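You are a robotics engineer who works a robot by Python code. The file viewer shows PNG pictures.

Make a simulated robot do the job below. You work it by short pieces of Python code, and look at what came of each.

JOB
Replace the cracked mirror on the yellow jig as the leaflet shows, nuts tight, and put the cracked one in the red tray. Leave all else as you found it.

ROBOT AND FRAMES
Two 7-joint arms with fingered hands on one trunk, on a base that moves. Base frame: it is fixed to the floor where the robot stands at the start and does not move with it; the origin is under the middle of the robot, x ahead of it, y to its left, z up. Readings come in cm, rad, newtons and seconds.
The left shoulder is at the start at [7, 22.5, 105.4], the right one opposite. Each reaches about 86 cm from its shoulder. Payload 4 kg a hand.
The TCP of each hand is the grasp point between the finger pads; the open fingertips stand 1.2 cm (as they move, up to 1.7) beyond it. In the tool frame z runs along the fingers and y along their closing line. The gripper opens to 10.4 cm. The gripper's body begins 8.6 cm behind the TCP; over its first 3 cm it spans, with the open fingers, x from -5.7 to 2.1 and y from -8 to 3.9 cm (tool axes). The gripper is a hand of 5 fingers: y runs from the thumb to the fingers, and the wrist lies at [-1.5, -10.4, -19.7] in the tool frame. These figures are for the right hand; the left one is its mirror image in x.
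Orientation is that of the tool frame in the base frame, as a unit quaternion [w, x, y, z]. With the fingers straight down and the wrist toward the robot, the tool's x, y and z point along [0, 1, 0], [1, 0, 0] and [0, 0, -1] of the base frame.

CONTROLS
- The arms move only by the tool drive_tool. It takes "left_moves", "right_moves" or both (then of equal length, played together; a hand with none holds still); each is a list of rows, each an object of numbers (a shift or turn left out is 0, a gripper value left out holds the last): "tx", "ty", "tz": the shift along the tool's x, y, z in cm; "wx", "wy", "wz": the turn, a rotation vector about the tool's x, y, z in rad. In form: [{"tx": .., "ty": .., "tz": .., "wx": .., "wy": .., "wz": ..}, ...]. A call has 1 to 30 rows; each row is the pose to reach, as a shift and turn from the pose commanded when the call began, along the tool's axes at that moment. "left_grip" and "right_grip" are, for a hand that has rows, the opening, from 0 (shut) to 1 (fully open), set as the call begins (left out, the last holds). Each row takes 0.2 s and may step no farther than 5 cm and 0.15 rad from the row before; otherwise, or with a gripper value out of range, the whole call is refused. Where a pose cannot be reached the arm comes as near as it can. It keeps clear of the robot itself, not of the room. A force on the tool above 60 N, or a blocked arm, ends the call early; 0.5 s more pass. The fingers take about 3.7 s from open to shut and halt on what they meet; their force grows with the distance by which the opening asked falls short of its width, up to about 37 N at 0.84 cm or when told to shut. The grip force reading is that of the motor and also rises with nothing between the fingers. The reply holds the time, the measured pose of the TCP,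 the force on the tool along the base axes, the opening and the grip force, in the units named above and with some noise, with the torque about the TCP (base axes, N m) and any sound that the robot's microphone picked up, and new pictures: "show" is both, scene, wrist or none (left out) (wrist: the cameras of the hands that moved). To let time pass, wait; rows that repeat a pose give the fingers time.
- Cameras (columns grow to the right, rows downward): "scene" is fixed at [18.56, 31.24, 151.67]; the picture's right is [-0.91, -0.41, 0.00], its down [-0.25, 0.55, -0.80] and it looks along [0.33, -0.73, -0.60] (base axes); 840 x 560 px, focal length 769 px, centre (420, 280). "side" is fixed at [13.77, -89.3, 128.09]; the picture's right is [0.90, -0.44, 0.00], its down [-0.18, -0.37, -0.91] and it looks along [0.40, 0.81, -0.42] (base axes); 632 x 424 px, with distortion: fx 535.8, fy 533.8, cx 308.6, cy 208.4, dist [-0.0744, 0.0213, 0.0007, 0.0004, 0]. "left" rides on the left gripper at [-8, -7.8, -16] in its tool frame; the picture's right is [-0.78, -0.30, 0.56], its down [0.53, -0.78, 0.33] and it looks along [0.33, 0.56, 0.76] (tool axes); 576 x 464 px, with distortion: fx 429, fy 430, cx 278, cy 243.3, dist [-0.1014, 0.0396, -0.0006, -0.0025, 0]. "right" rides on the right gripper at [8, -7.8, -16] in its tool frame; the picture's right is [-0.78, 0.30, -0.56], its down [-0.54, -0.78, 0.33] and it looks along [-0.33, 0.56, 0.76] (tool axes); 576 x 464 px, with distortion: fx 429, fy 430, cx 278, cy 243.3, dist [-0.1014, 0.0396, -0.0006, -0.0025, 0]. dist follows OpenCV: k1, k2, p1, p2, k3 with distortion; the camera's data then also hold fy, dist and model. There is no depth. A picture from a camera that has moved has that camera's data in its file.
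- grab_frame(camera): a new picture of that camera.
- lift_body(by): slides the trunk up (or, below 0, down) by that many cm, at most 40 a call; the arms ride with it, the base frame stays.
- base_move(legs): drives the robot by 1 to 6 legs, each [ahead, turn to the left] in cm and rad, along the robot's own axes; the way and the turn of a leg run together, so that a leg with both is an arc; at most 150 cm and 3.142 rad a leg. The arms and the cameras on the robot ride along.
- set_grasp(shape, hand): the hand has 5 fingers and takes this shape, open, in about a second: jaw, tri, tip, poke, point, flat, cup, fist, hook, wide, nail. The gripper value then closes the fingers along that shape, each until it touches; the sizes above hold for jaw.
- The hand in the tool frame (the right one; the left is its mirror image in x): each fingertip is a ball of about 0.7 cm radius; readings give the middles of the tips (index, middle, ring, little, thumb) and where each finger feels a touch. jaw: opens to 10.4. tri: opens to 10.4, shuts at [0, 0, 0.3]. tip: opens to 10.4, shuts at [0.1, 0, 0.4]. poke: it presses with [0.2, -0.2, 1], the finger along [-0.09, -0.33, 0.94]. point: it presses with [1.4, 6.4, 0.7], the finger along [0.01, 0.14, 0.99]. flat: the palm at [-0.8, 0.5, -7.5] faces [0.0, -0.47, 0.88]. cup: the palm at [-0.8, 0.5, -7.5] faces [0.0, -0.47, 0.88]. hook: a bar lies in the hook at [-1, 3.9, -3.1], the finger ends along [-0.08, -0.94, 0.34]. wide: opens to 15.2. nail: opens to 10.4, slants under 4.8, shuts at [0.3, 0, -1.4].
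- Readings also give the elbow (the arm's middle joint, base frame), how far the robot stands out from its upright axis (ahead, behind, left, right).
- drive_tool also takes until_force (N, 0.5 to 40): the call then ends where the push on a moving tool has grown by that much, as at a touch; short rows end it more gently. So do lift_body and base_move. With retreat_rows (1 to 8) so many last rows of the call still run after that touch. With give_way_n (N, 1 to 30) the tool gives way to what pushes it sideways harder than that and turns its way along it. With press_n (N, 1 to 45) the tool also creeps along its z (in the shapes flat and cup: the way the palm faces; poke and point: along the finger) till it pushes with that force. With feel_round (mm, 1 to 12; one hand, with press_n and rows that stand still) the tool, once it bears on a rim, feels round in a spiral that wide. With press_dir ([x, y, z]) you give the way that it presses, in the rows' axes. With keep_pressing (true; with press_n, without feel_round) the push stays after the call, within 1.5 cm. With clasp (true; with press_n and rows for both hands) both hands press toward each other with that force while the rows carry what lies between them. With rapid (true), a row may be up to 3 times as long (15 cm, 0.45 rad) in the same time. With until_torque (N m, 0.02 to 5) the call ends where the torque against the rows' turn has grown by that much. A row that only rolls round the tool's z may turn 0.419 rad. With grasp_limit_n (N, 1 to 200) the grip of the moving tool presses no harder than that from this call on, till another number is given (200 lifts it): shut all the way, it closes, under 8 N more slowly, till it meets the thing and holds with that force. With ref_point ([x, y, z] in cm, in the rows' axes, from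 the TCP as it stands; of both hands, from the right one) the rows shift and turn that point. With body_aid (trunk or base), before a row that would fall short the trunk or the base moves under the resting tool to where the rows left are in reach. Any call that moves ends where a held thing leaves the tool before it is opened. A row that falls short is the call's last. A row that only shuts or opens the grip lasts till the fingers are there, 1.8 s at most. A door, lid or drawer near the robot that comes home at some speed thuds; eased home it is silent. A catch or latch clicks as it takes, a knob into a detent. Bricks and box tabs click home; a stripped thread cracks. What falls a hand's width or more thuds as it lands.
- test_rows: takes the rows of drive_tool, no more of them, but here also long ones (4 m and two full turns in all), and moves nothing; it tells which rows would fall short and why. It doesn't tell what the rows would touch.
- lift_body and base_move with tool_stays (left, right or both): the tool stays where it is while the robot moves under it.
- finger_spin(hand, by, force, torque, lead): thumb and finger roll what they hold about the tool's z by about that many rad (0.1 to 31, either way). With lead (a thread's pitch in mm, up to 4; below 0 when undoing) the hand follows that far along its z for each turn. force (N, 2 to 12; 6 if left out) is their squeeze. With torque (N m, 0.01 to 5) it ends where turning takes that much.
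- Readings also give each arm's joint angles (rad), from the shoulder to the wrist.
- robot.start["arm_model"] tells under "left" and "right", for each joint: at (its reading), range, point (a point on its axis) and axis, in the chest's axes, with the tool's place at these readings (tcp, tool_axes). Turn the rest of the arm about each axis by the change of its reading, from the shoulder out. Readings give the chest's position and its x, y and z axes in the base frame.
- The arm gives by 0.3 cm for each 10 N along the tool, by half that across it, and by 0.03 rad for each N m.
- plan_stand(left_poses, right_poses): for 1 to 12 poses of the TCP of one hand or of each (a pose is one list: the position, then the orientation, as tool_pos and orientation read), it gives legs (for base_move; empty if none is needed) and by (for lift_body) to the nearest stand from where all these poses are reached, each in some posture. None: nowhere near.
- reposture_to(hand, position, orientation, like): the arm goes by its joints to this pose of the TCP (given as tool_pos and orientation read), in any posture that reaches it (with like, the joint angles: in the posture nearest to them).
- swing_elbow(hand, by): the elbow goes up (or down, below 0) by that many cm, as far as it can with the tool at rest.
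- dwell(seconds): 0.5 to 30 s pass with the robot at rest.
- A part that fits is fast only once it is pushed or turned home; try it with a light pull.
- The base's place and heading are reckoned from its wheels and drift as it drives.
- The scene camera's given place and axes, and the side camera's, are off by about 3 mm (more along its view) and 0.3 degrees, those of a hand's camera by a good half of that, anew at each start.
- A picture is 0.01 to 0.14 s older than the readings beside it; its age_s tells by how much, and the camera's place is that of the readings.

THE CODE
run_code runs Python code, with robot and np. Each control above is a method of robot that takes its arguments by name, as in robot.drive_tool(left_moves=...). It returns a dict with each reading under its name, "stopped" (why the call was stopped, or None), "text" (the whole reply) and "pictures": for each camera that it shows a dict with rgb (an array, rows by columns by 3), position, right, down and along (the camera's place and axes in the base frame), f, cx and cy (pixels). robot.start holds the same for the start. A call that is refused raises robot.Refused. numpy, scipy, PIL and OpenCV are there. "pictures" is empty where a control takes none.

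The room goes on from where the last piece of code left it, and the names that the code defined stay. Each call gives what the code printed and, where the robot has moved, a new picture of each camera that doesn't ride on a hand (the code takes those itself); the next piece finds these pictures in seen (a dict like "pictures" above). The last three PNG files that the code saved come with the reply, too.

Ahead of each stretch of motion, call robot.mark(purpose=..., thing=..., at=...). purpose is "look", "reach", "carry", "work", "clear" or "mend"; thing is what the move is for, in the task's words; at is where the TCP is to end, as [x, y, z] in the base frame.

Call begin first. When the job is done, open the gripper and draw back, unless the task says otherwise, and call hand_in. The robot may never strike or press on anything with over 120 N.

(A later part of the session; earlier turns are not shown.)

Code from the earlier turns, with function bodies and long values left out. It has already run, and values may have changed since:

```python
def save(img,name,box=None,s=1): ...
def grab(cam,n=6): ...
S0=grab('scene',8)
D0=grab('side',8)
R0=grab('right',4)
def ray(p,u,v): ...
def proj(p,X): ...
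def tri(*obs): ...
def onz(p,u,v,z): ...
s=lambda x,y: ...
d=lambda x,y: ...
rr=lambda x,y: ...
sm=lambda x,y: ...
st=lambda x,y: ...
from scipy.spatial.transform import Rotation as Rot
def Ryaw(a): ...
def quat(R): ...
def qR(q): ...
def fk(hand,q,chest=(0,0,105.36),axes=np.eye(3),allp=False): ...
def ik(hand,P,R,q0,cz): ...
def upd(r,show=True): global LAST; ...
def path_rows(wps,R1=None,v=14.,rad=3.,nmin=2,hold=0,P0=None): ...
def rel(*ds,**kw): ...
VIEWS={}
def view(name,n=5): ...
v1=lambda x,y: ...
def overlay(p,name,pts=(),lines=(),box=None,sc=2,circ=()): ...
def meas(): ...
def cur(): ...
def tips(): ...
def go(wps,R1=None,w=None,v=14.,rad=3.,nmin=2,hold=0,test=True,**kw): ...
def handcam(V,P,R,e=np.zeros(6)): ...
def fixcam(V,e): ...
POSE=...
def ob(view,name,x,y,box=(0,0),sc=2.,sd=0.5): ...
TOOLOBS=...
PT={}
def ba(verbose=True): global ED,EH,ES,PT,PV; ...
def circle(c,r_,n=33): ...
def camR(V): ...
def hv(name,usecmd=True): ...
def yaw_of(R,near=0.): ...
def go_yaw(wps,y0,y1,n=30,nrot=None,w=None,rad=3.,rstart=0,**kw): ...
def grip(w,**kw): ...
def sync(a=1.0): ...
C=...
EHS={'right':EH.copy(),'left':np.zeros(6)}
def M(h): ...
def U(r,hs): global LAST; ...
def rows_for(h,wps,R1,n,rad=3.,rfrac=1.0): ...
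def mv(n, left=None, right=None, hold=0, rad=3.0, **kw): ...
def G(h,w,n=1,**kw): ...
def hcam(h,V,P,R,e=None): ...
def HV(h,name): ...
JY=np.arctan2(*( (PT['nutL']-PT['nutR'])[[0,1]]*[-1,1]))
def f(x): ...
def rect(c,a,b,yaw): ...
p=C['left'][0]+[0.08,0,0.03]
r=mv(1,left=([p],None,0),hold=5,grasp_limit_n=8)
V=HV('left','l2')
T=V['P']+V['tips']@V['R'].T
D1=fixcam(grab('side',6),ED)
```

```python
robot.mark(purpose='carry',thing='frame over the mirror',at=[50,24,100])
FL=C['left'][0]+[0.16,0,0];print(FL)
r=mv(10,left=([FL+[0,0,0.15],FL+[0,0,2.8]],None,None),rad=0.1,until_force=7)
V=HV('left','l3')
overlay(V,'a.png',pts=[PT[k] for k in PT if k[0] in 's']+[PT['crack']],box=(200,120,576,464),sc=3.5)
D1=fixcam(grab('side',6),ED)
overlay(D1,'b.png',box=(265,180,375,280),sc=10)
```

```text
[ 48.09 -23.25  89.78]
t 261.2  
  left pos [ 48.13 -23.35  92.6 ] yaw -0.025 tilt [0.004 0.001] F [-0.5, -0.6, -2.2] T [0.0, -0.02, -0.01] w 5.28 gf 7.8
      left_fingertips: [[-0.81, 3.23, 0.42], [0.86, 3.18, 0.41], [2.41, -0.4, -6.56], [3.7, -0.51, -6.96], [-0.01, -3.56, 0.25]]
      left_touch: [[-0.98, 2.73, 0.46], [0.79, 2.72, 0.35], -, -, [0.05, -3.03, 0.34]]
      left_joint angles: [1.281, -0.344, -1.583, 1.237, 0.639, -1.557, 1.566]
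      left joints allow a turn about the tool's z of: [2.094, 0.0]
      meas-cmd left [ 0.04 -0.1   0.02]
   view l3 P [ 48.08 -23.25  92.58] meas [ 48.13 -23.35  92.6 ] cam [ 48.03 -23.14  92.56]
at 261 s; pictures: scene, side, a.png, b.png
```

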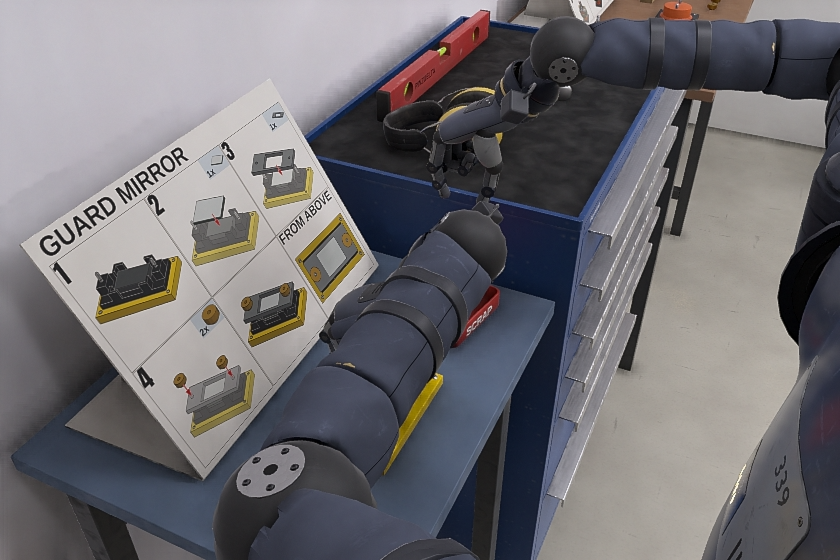

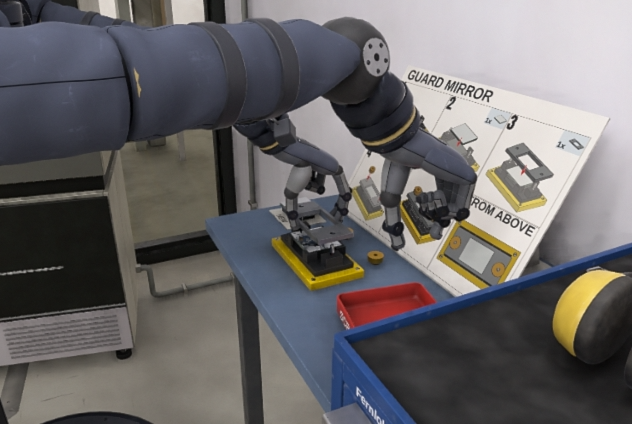

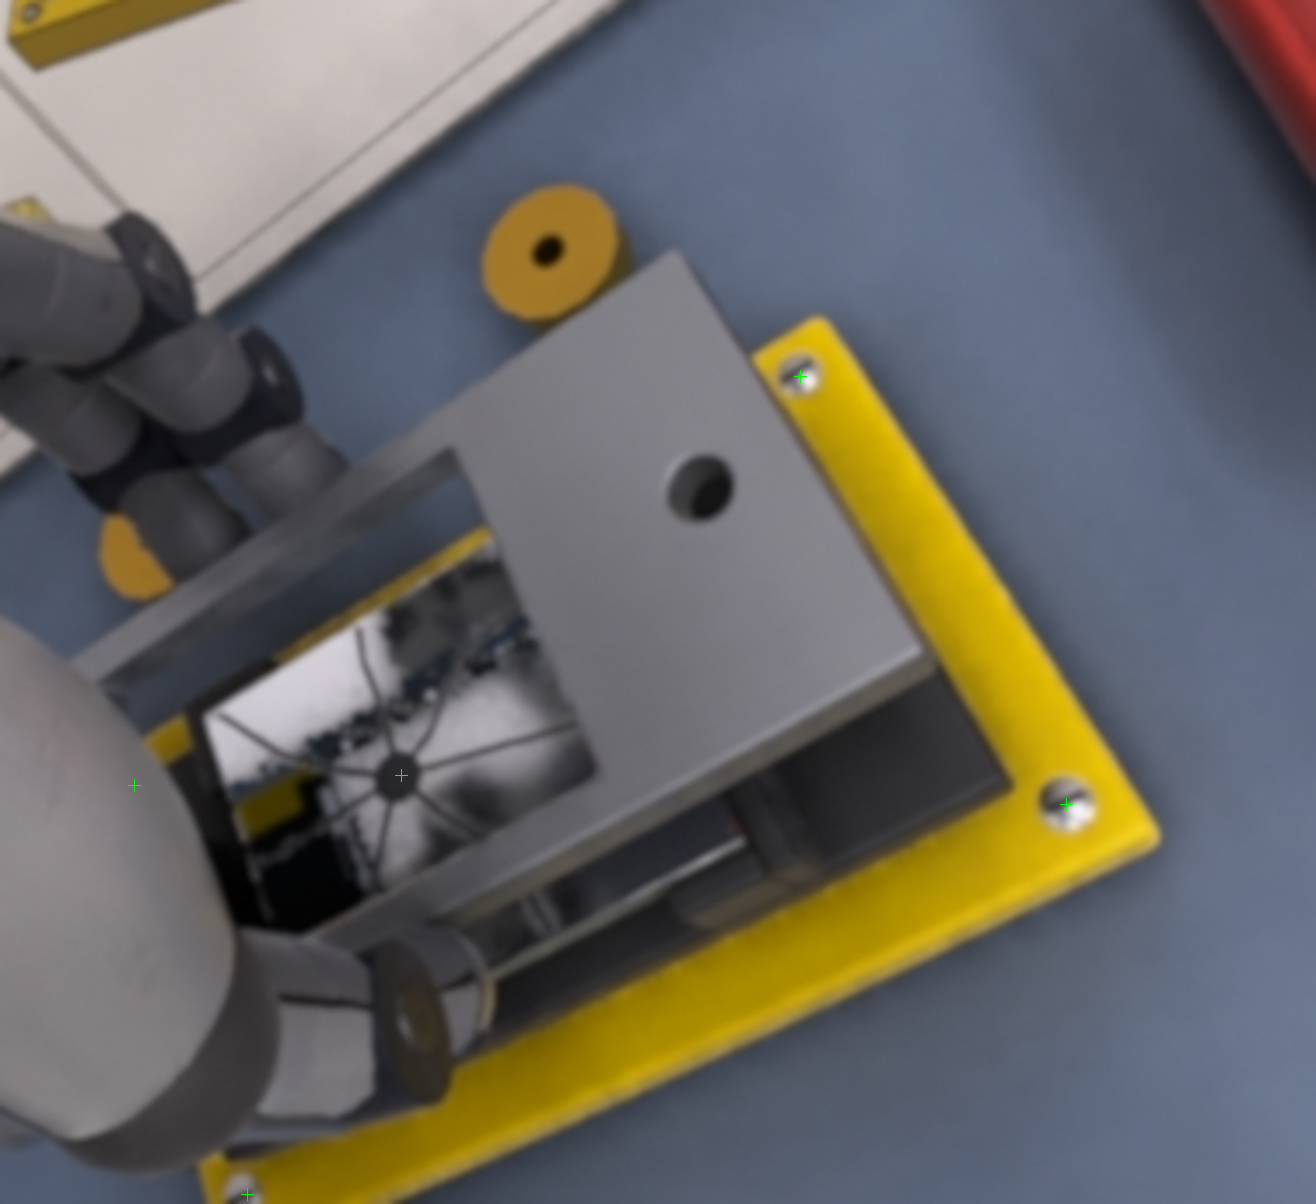

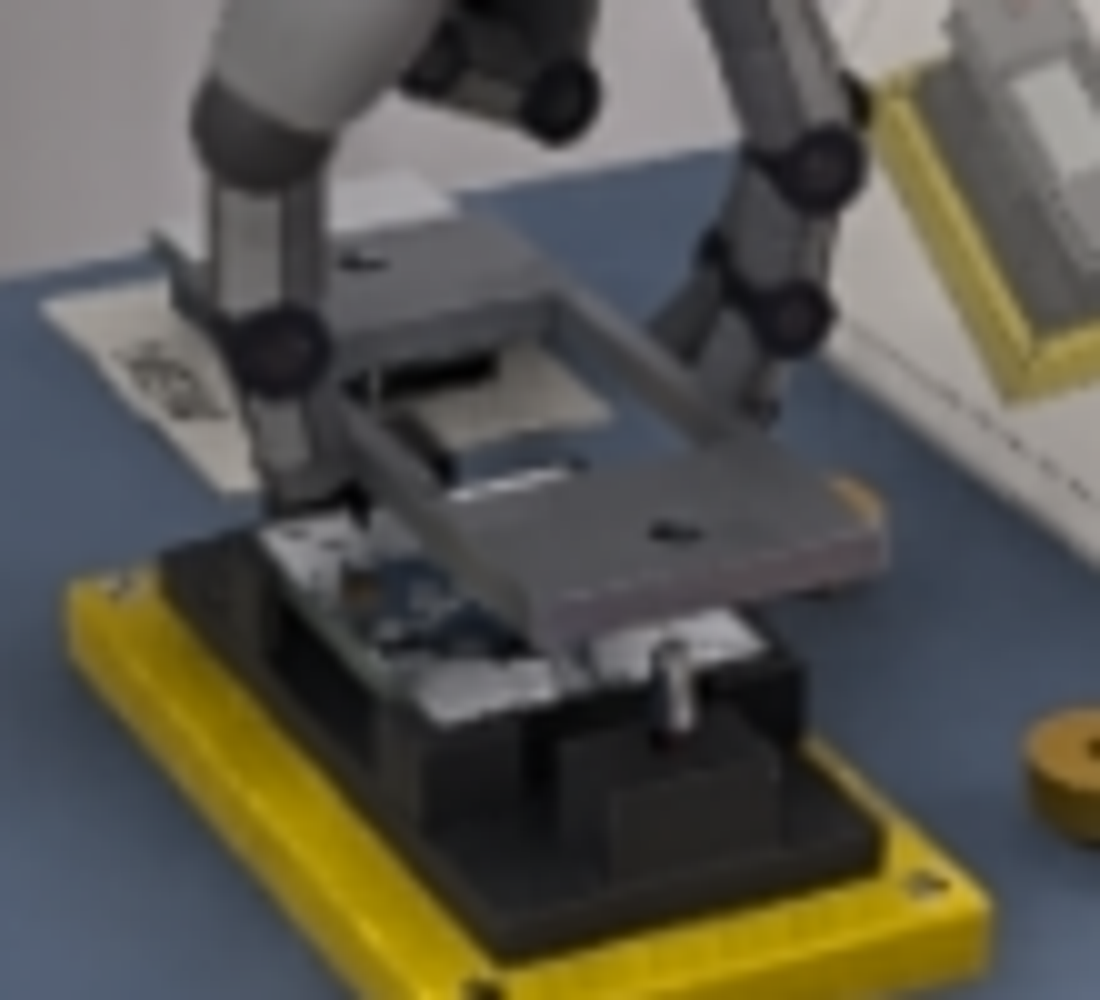

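```python
r=U(robot.set_grasp(shape='tri',hand='right'),['right'])
r=mv(22,left=([FL+[0,0,6],(51,20,96)],None,None),right=([(48,-40,101.2),(47.95,-23.25,97),(47.95,-23.25,92.5)],None,7.0),rad=4)
V=HV('left','l4');im=np.hstack([VIEWS['l3']['rgb'][170:440,220:500],V['rgb'][170:440,220:500]]);save(im,'b.png',None,2.5)
V=HV('right','r1');T=V['P']+V['tips']@V['R'].T
overlay(V,'a.png',pts=[PT[k] for k in PT if k[0] in 's']+[PT['crack']],circ=[(T[0],.7),(T[1],.7),(T[4],.8)],box=(20,170,400,464),sc=3.5)
S1=fixcam(grab('scene',6),ES);overlay(S1,'c.png',box=(290,320,470,490),sc=6)
```

```text
t 262.1  
  right pos [ 47.93 -48.1  101.14] yaw -0.017 tilt [-0.001 -0.004] F [-0.4, 1.1, -0.6] T [-0.03, 0.01, 0.03] w 9.52 gf 0.2
      right_fingertips: [[0.78, 5.72, 0.29], [-0.9, 5.47, 0.36], [-2.48, -0.7, -5.48], [-3.55, -0.79, -6.2], [-0.09, -5.91, 0.13]]
      right_joint angles: [1.501, 1.632, -1.534, 1.901, 1.347, -0.923, 0.363]
t 267.6  
  left pos [50.82 20.12 96.04] yaw -0.025 tilt [ 0.003 -0.   ] F [-0.7, 0.1, -0.7] T [0.01, -0.03, 0.01] w 5.28 gf 8.2
  right pos [ 47.88 -23.31  92.28] yaw -0.017 tilt [-0.001 -0.004] F [-0.5, 0.6, 0.8] T [0.0, 0.01, 0.03] w 7.21 gf 0.1
      left_fingertips: [[-0.81, 3.23, 0.42], [0.86, 3.18, 0.41], [2.41, -0.4, -6.56], [3.7, -0.51, -6.96], [-0.01, -3.56, 0.25]]
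      left_touch: [[-0.9, 2.67, 0.41], [0.83, 2.73, 0.37], -, -, [0.02, -3.12, 0.26]]
      left_joint angles: [1.299, 1.002, -1.461, 2.149, 0.784, -1.288, 1.211]
      right_fingertips: [[0.78, 4.13, 0.35], [-0.98, 4.17, 0.47], [-2.47, -0.68, -5.6], [-3.64, -0.85, -6.16], [-0.05, -4.2, 0.27]]
      right_joint angles: [1.306, 1.121, -1.625, 2.227, 0.663, -1.194, 1.323]
      left joints allow a turn about the tool's z of: [3.84, -1.92]
      right joints allow a turn about the tool's z of: [1.745, -4.014]
      meas-cmd left [-0.18  0.12  0.04]
      meas-cmd right [-0.07 -0.06 -0.22]
   view l4 P [50.85 20.17 95.99] meas [50.82 20.12 96.04] cam [50.88 20.23 95.95]
   view r1 P [ 47.84 -23.28  92.35] meas [ 47.88 -23.31  92.28] cam [ 47.81 -23.25  92.42]
at 268 s; pictures: scene, side, b.png, a.png, c.png
```

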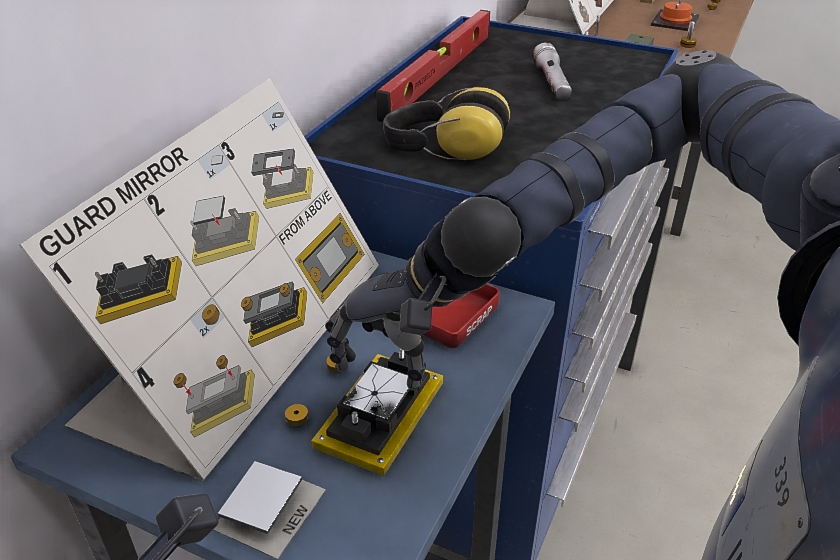

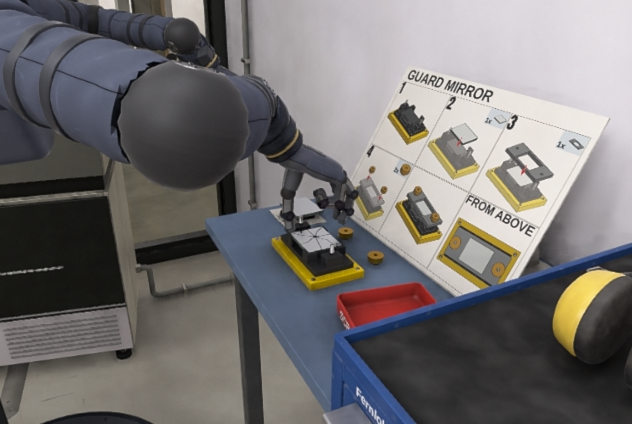

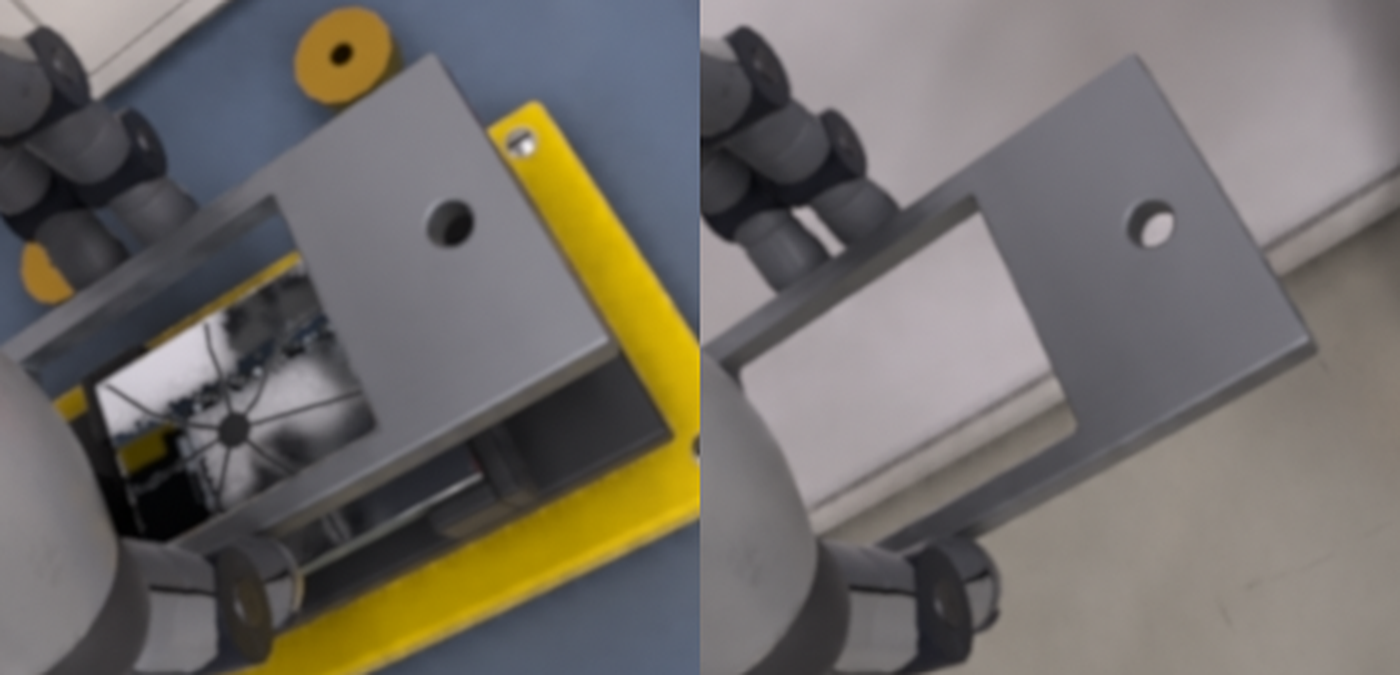

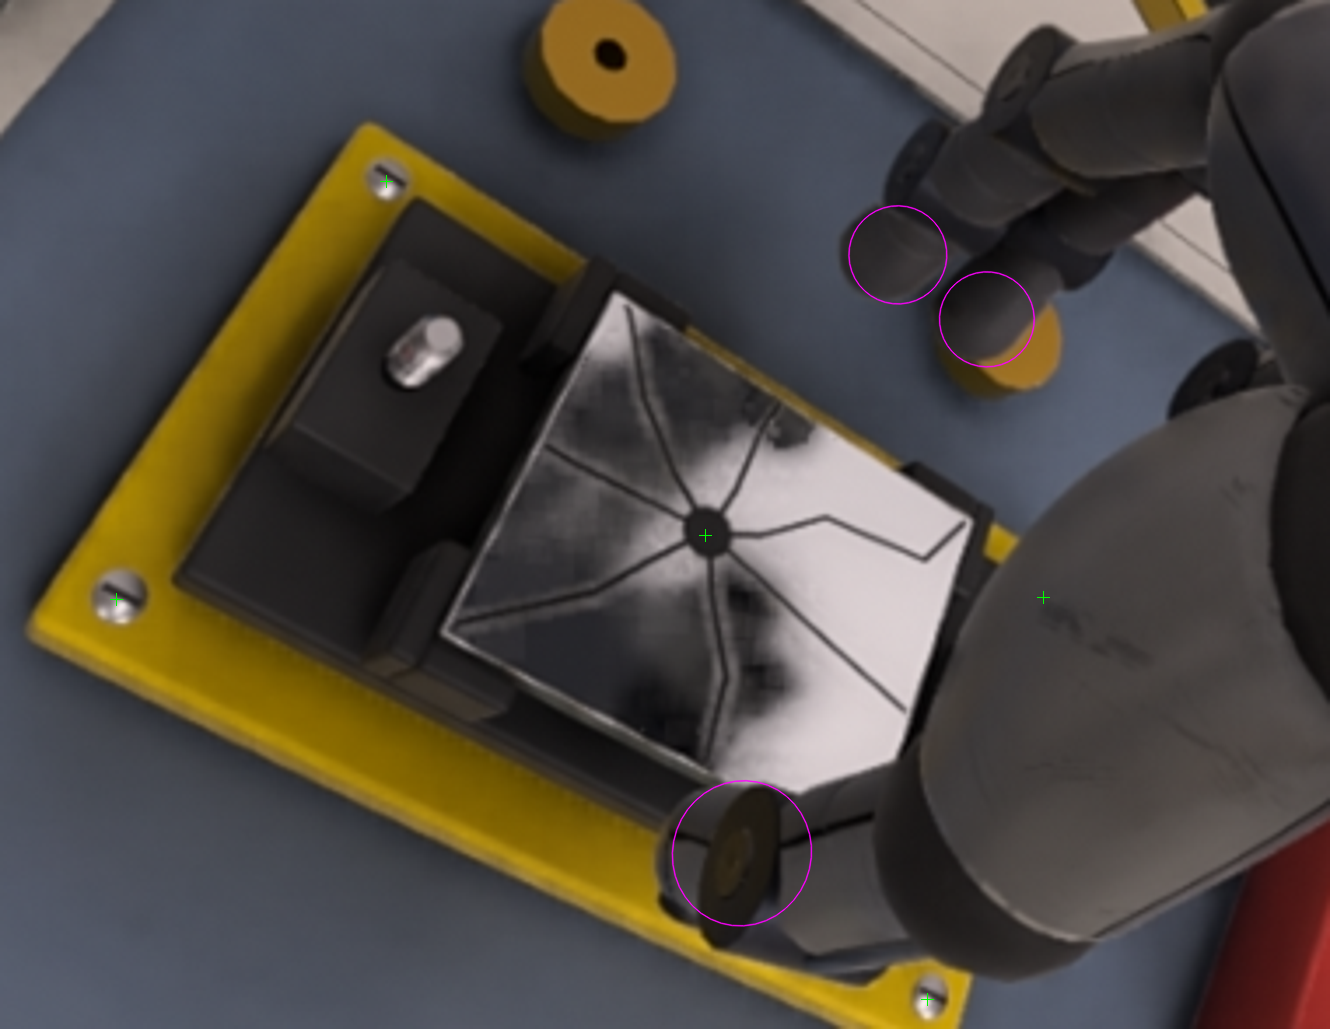

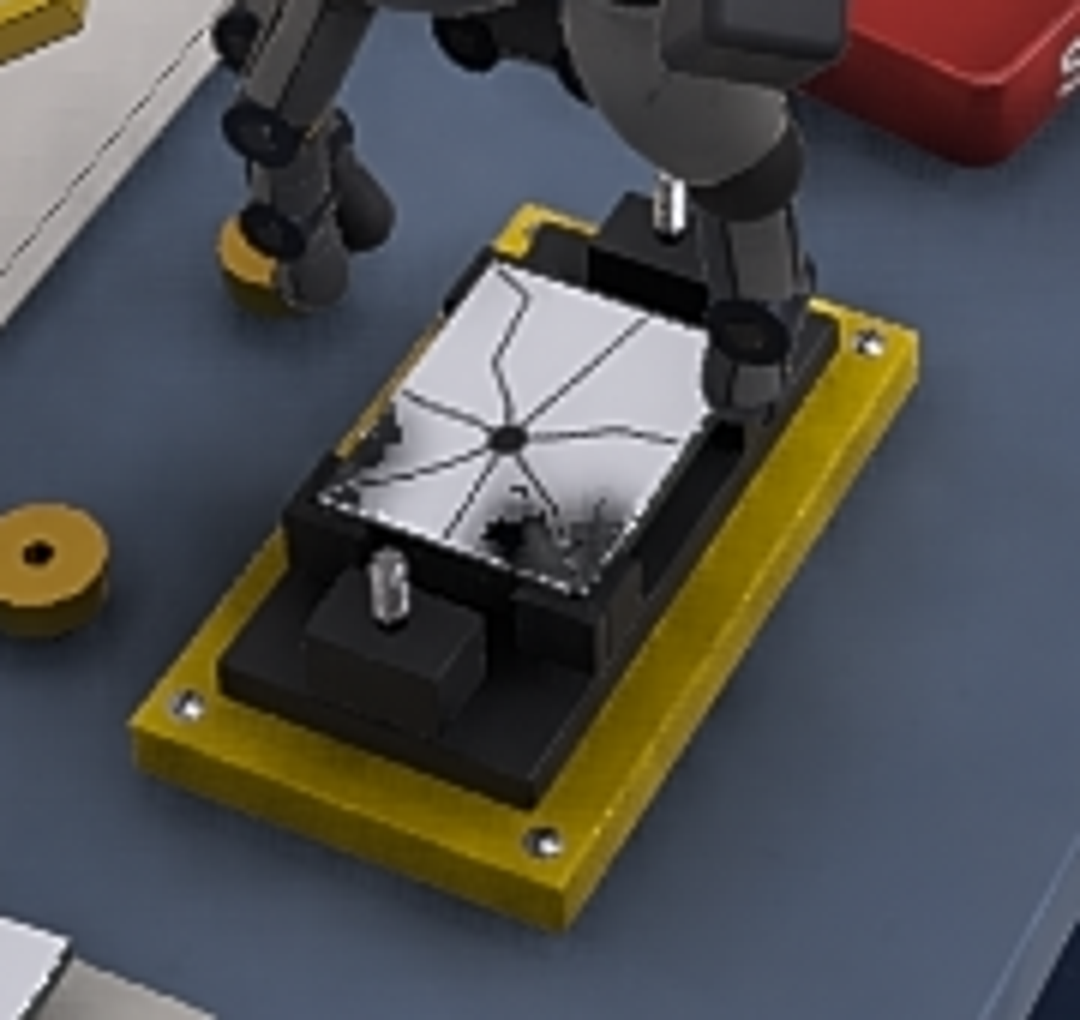

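```python
V=VIEWS['r1'];POSE['r1']=(V['P'],V['R'])
for n,q in dict(sFL=(388,179),sNL=(119,597),sNR=(930,997),crack=(707,532),oFL=(615,291),oNL=(441,633),oFR=(973,520),studL=(443,333),tnL=(610,54)).items(): ob('r1',n,*q,(20,170),3.5)
for n,q in dict(oFL=(318,497),oNL=(583,594),oFR=(498,261),studL=(388,557),tnL=(38,553)).items(): ob('scene',n,*q,(290,320),6)
V8=VIEWS['v8'];POSE['v8']=(V8['P'],V8['R'])
for n,q in dict(sNR=(392,829),crack=(240,532),studL=(55,392),tnL=(229,273),nutR=(487.5,654),fFL=(80,295),wFL=(204,402),wFR=(416,542),wNR=(339,700),cFR=(10,153)).items(): ob('v8',n,*q)
V12=VIEWS['v12'];POSE['v12']=(V12['P'],V12['R'])
for n,q in dict(tnL=(140,401),wFL=(50,700),tnR=(531,640)).items(): ob('v12',n,*q)
for n,q in dict(tnL=(258,307),tnR=(555,549)).items(): ob('side',n,*q,(320,200),10)
V6=VIEWS['v6'];POSE['v6']=(V6['P'],V6['R'])
for n,q in dict(sFL=(279,816),mFR=(147,521),mNR=(9,745),cFR=(177,570)).items(): ob('v6',n,*q)
V10=VIEWS['v10'];POSE['v10']=(V10['P'],V10['R'])
for n,q in dict(sNR=(480,556),sFR=(295,731)).items(): ob('v10',n,*q)
TOOLOBS+= [('hand',None,(0.85,4.13,0.37),20+890/3.5,170+253/3.5,1.0)]
ba();EHS['right']=EH.copy()
```

```text
rms 0.53 max 2.5 EH [-0.153 -0.03  -0.046 -0.002  0.    -0.   ] ES [-0.033  0.16  -0.174  0.003  0.002 -0.002] ED [ 0.056 -0.276  0.127 -0.    -0.002  0.002]
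cFL [56.4  -2.46 85.1 ]
cFR [ 56.15 -11.46  85.13]
cNL [48.55 -2.27 85.05]
cNR [ 48.4  -11.28  85.05]
crack [ 48.14 -22.57  88.97]
fFL [ 50.83 -16.56  89.76]
fFR [ 50.53 -30.06  89.75]
fNL [ 45.22 -16.38  89.7 ]
fNR [ 44.85 -29.94  89.67]
mFL [55.95 -3.31 86.85]
mFR [ 56.17 -10.25  86.96]
mNL [50.33 -3.59 86.83]
mNR [ 50.62 -10.48  86.97]
nutL [ 47.98 -17.64  91.17]
nutR [ 47.73 -28.85  91.16]
oFL [ 50.71 -19.8   89.  ]
oFR [ 50.47 -26.71  89.12]
oNL [ 45.17 -19.69  88.92]
sFL [ 51.74 -16.34  86.4 ]
sFR [ 51.38 -30.32  86.39]
sNL [ 44.33 -16.16  86.39]
sNR [ 43.99 -30.15  86.37]
studL [ 48.02 -17.66  90.67]
tab [ 35.32 -52.    84.66]
tnL [ 56.18 -18.47  86.37]
tnR [ 56.15 -27.97  86.37]
wFL [ 50.22 -20.16  89.71]
wFR [ 50.06 -26.42  89.76]
wNR [ 45.48 -26.33  89.8 ]
{'r1': array([ 47.82, -23.26,  92.32]), 'v0': array([ 34.57, -47.21, 110.83]), 'v1': array([ 44.72, -25.41, 101.98]), 'v10': array([ 47.76, -28.76,  91.46]), 'v12': array([ 56.13, -28.02,  86.38]), 'v2': array([ 47.94, -17.64,  93.7 ]), 'v3': array([ 47.89, -17.63,  91.13]), 'v4': array([ 47.97, -17.8 ,  91.35]), 'v5': array([ 48.04, -17.71,  92.1 ]), 'v6': array([ 56.51, -18.52,  91.5 ]), 'v8': array([ 47.65, -28.89,  93.2 ])}
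at 268 s; pictures: none, as the robot has not moved
```

```python
robot.mark(purpose='reach',thing='cracked mirror',at=[48.0,-23.24,89.08])
def RM(yaw): return Rot.from_rotvec([0.001,-0.011,0]).as_matrix()@Ryaw(yaw-0.006)
r=mv(6,right=([(48.07,-23.2,89.18)],RM(JY),6.5),until_force=4)
V=HV('right','r2');T=V['P']+V['tips']@V['R'].T;print(T.round(2))
overlay(V,'a.png',pts=[PT[k] for k in PT if k[0] in 'so']+[PT['crack']],circ=[(T[0],.7),(T[1],.7),(T[4],.8)],box=(20,170,400,464),sc=3.5)
D1=fixcam(grab('side',6),ED)
overlay(D1,'b.png',box=(265,190,375,280),sc=10)
```

```text
t 269.5  
  right pos [ 47.97 -23.17  88.95] yaw -0.025 tilt [ 0.001 -0.007] F [-0.4, 0.0, -0.3] T [0.03, -0.02, -0.06] w 6.58 gf 0.1
      right_fingertips: [[0.78, 3.9, 0.37], [-0.88, 4.04, 0.44], [-2.39, -0.6, -5.51], [-3.71, -0.81, -6.18], [0.01, -4.12, 0.29]]
      right_joint angles: [1.258, 1.094, -1.686, 2.185, 0.557, -1.141, 1.391]
      right joints allow a turn about the tool's z of: [1.745, -4.014]
      meas-cmd right [-0.1   0.03 -0.23]
   view r2 P [ 47.91 -23.13  88.96] meas [ 47.97 -23.17  88.95] cam [ 47.85 -23.09  88.97]
[[ 51.83 -22.45  88.62]
 [ 51.93 -24.11  88.55]
 [ 47.2  -25.5   94.46]
 [ 46.96 -26.82  95.13]
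 [ 43.79 -23.02  88.64]]
at 270 s; pictures: scene, side, a.png, b.png
```

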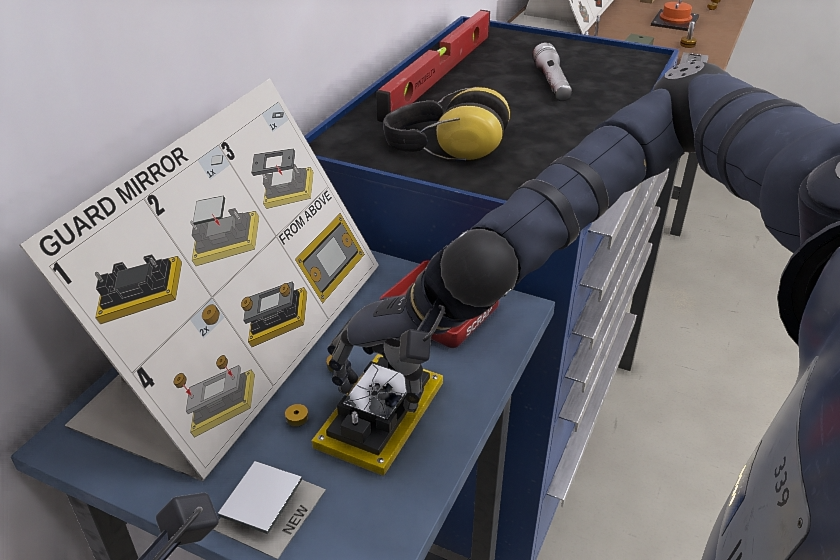

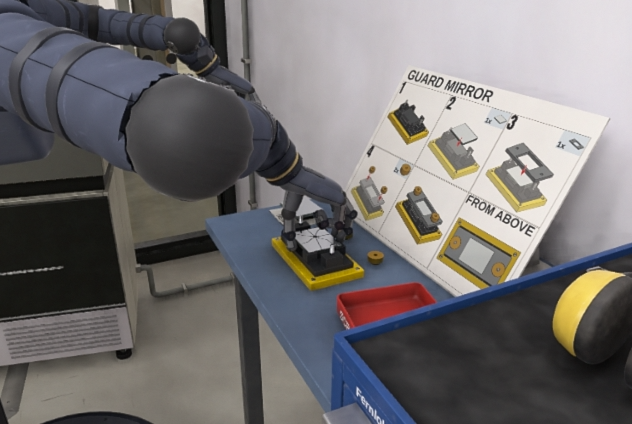

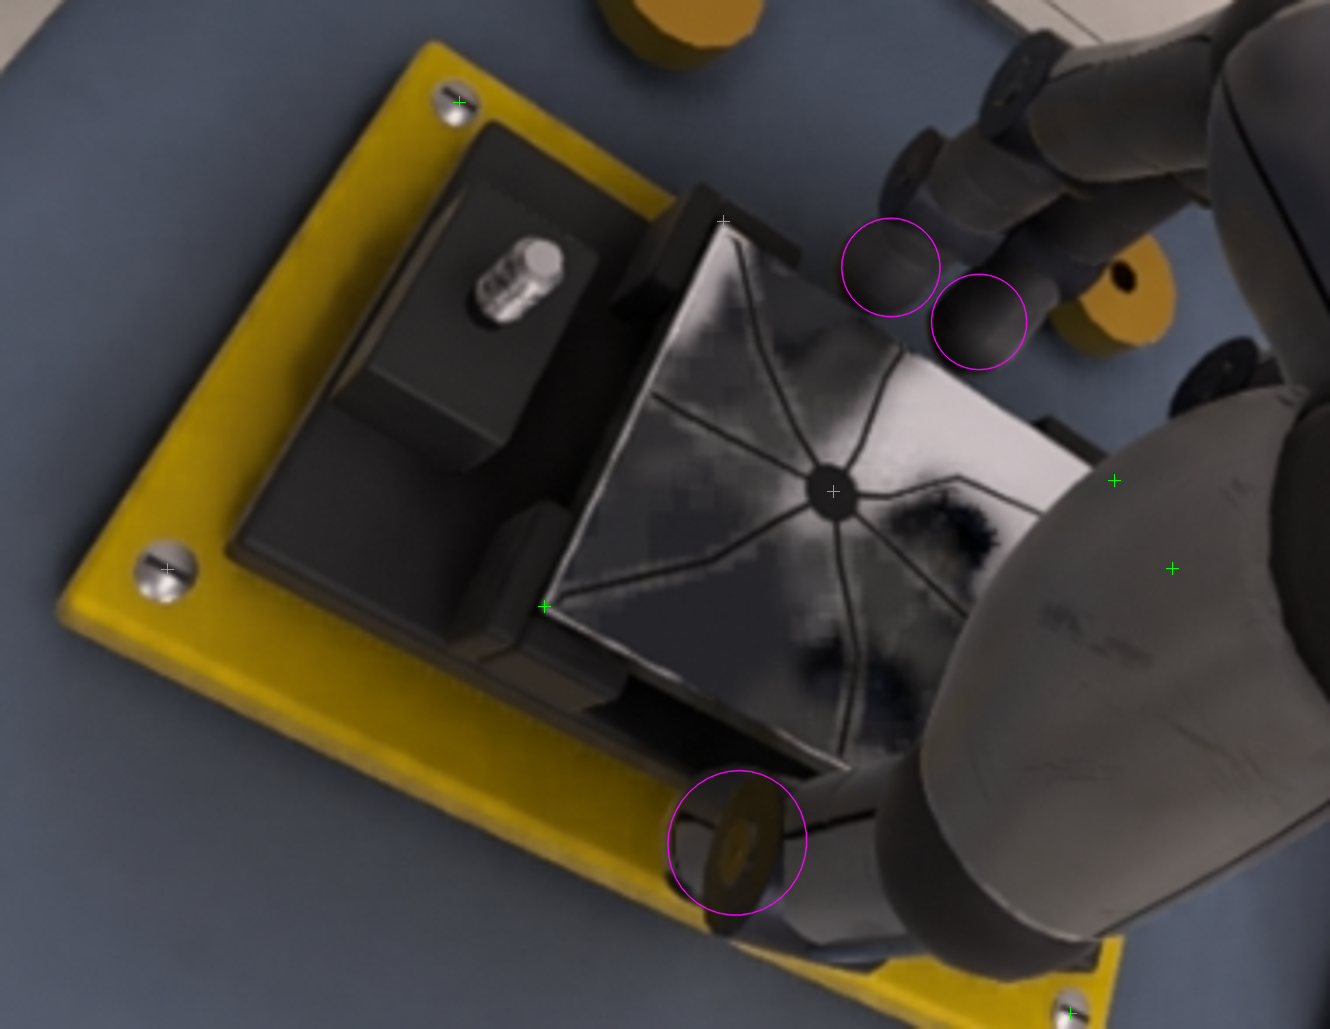

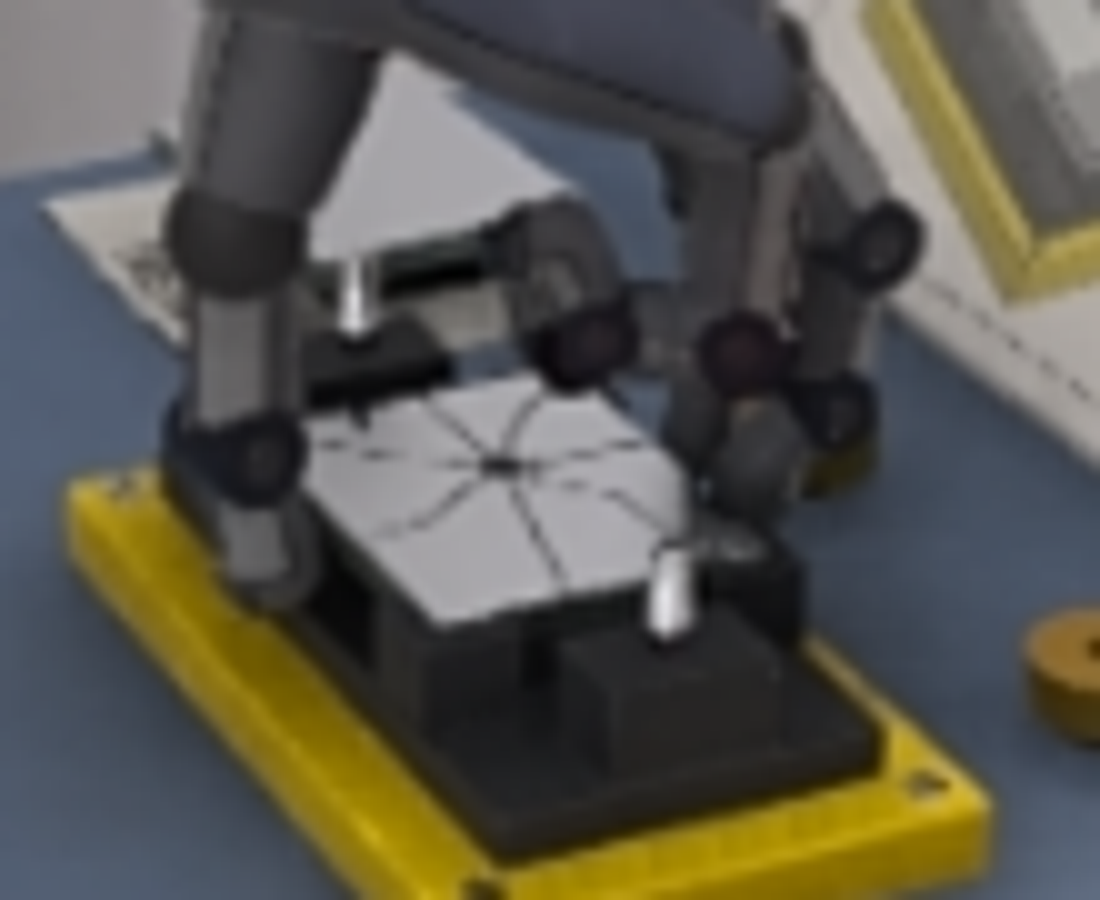

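```python
C['right'][0]+=[-0.13,0.03,-0.2]
r=mv(1,right=([(47.99,-23.2,89.09)],None,0),hold=5,grasp_limit_n=6)
V=HV('right','r3');T=V['P']+V['tips']@V['R'].T;print(T.round(2))
overlay(V,'a.png',pts=[PT[k] for k in PT if k[0] in 'so']+[PT['crack']],box=(20,170,400,464),sc=3.5)
```

```text
t 271.2  
  right pos [ 47.97 -23.12  89.14] yaw -0.025 tilt [ 0.001 -0.007] F [0.2, 0.0, -0.2] T [0.01, -0.01, 0.02] w 5.13 gf 6.3
      right_mean force: [0.37, -0.15, -0.23]
      right_fingertips: [[0.9, 3.19, 0.42], [-0.94, 3.19, 0.41], [-2.54, -0.64, -6.08], [-3.6, -0.78, -6.68], [-0.02, -3.53, 0.27]]
      right_touch: [[0.89, 2.72, 0.44], [-0.88, 2.69, 0.4], -, -, [0.01, -2.92, 0.27]]
      right_joint angles: [1.262, 1.094, -1.684, 2.187, 0.562, -1.143, 1.388]
      right joints allow a turn about the tool's z of: [1.745, -4.014]
      meas-cmd right [-0.02  0.08  0.05]
   view r3 P [ 47.94 -23.11  89.11] meas [ 47.97 -23.12  89.14] cam [ 47.92 -23.1   89.08]
[[ 51.16 -22.29  88.72]
 [ 51.11 -24.13  88.73]
 [ 47.18 -25.64  95.18]
 [ 47.01 -26.7   95.78]
 [ 44.42 -23.04  88.81]]
at 271 s; pictures: scene, side, a.png
```

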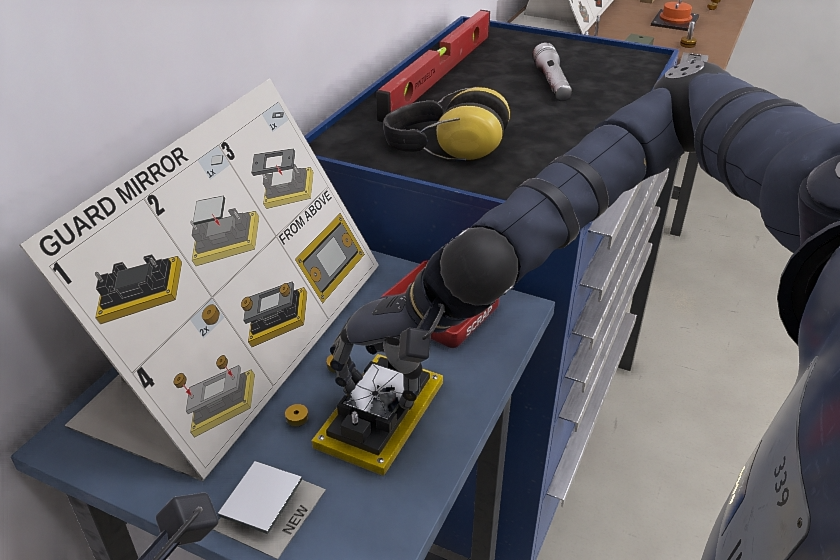

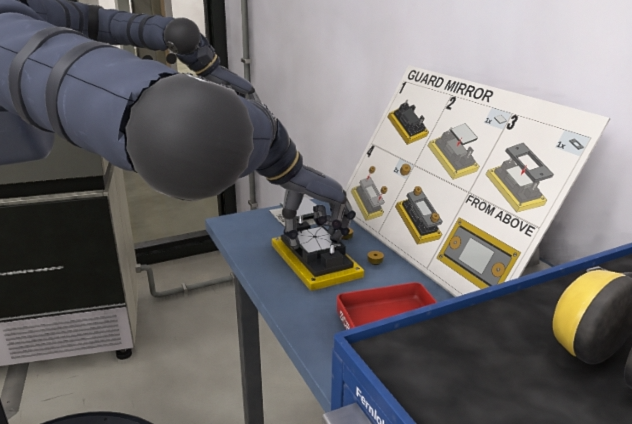

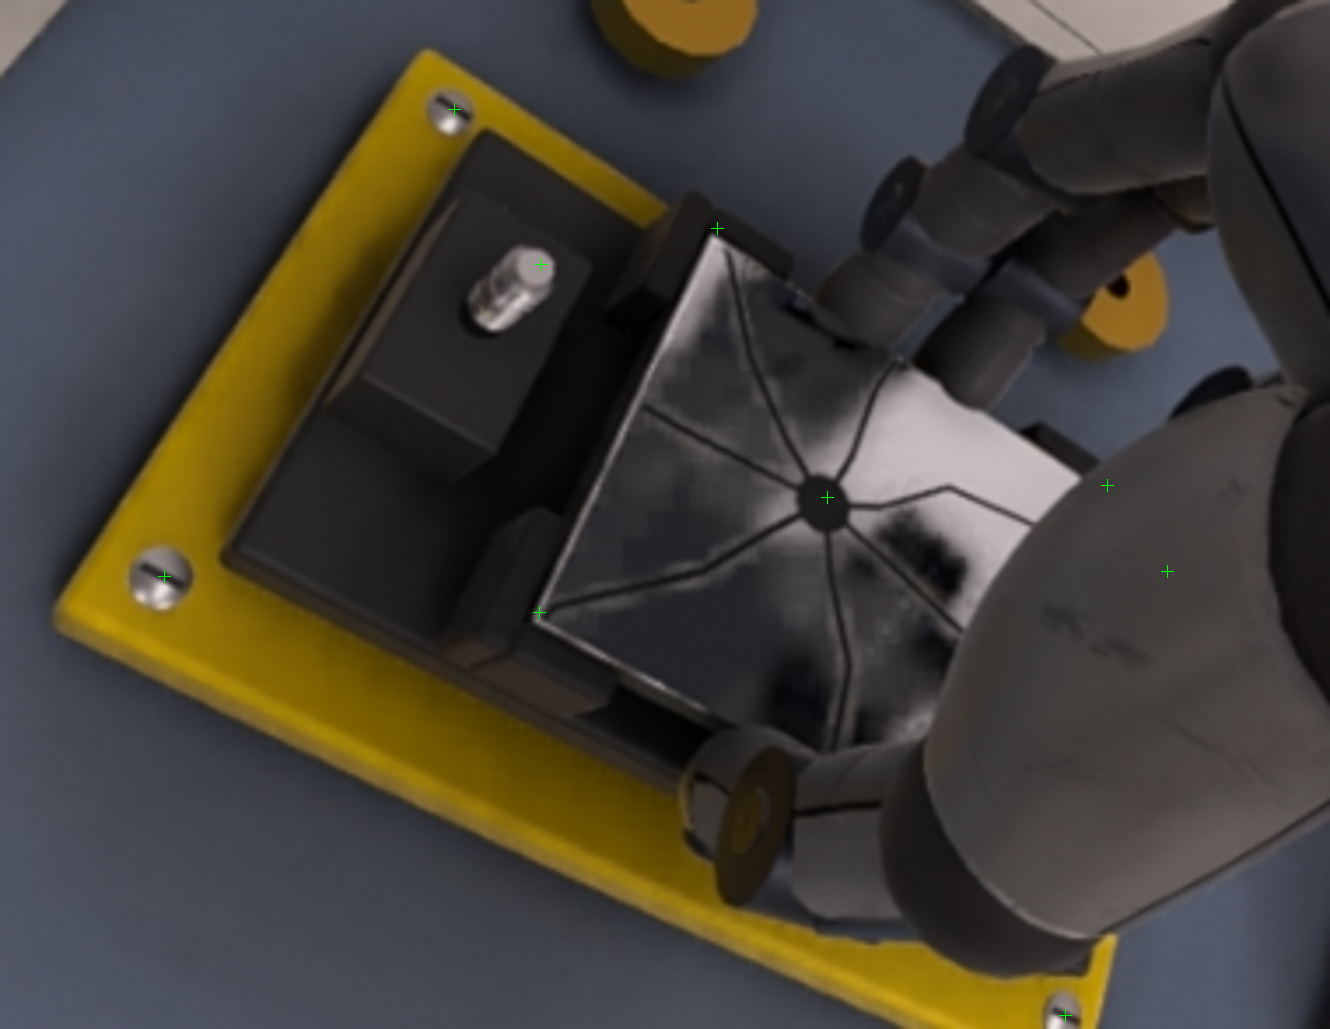

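```python
SC=fixcam(S0,ES);DC=fixcam(D0,ED);R0c=handcam(R0,*PV['v0'],EH)
st=lambda x,y:(SC,360+x/5,240+y/5);rr=lambda x,y:(R0c,x/2,y/2)
TC=[tri(st(340,102),rr(456,452)),tri(st(105,294),rr(312,314)),tri(st(472,470),rr(158,448)),tri(st(695,248),rr(327,604))];print(TC)
TCp=np.array([t[0] for t in TC]);tc=TCp.mean(0);e=(TCp[0]-TCp[3]+TCp[1]-TCp[2])/2;ty=np.arctan2(e[1],e[0]);print(tc,ty,np.linalg.norm(e),np.linalg.norm(TCp[0]-TCp[1]))
robot.mark(purpose='carry',thing='cracked mirror',at=[float(tc[0]),float(tc[1]),86.5])
p=C['right'][0].copy()
r=mv(5,right=([p+[0,0,1.5]],None,None),until_force=5)
V=HV('right','r4');save(V['rgb'],'b.png',(20,170,400,464),3)
assert not r['stopped'] and r['right_gripper_width']>4.8
r=mv(14,right=([p+[0,0,6],(tc[0],tc[1],95),(tc[0],tc[1],90.5)],RM(ty),None),rad=3)
V=HV('right','r5');save(V['rgb'],'a.png',None,2)
S1=fixcam(grab('scene',6),ES);overlay(S1,'c.png',box=(290,320,470,490),sc=6);D1=fixcam(grab('side',6),ED)
```

```text
[(array([ 53.5 , -50.03,  87.73]), [0.07, 0.07]), (array([ 55.69, -39.46,  87.75]), [0.08, 0.08]), (array([ 44.33, -37.12,  87.58]), [0.04, 0.04]), (array([ 41.92, -47.43,  88.  ]), [0.11, 0.11])]
[ 48.86  -43.51   87.765] -0.21210529787522145 11.733043083531228 10.794507862797637
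t 272.6  
  right pos [ 47.94 -23.19  90.68] yaw -0.025 tilt [ 0.001 -0.007] F [0.8, 0.1, -1.2] T [0.01, -0.01, -0.01] w 5.05 gf 6.1
      right_fingertips: [[0.9, 3.19, 0.42], [-0.94, 3.19, 0.41], [-2.46, -0.38, -6.67], [-3.67, -0.58, -7.02], [-0.02, -3.53, 0.27]]
      right_touch: [[0.86, 2.59, 0.4], [-0.94, 2.64, 0.38], -, -, [0.02, -3.0, 0.19]]
      right_joint angles: [1.288, 1.107, -1.663, 2.206, 0.606, -1.164, 1.365]
      right joints allow a turn about the tool's z of: [1.745, -4.014]
      meas-cmd right [-0.05  0.01  0.09]
   view r4 P [ 47.94 -23.24  90.68] meas [ 47.94 -23.19  90.68] cam [ 47.95 -23.29  90.69]
t 275.7  
  right pos [ 49.08 -43.62  90.63] yaw -0.211 tilt [-0.006 -0.012] F [0.2, -0.3, -1.8] T [-0.01, -0.01, -0.03] w 5.13 gf 5.3
      right_fingertips: [[0.94, 3.14, 0.41], [-0.93, 3.15, 0.38], [-2.46, -0.38, -6.67], [-3.67, -0.58, -7.02], [0.06, -3.62, 0.35]]
      right_touch: [[0.92, 2.58, 0.35], [-0.87, 2.61, 0.38], -, -, [0.12, -2.98, 0.4]]
      right_joint angles: [1.229, 1.485, -1.587, 1.962, 0.815, -0.815, 1.028]
      right joints allow a turn about the tool's z of: [2.269, -3.491]
      meas-cmd right [ 0.22 -0.11  0.13]
   view r5 P [ 49.07 -43.62  90.59] meas [ 49.08 -43.62  90.63] cam [ 49.06 -43.63  90.56]
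at 276 s; pictures: scene, side, b.png, a.png, c.png
```

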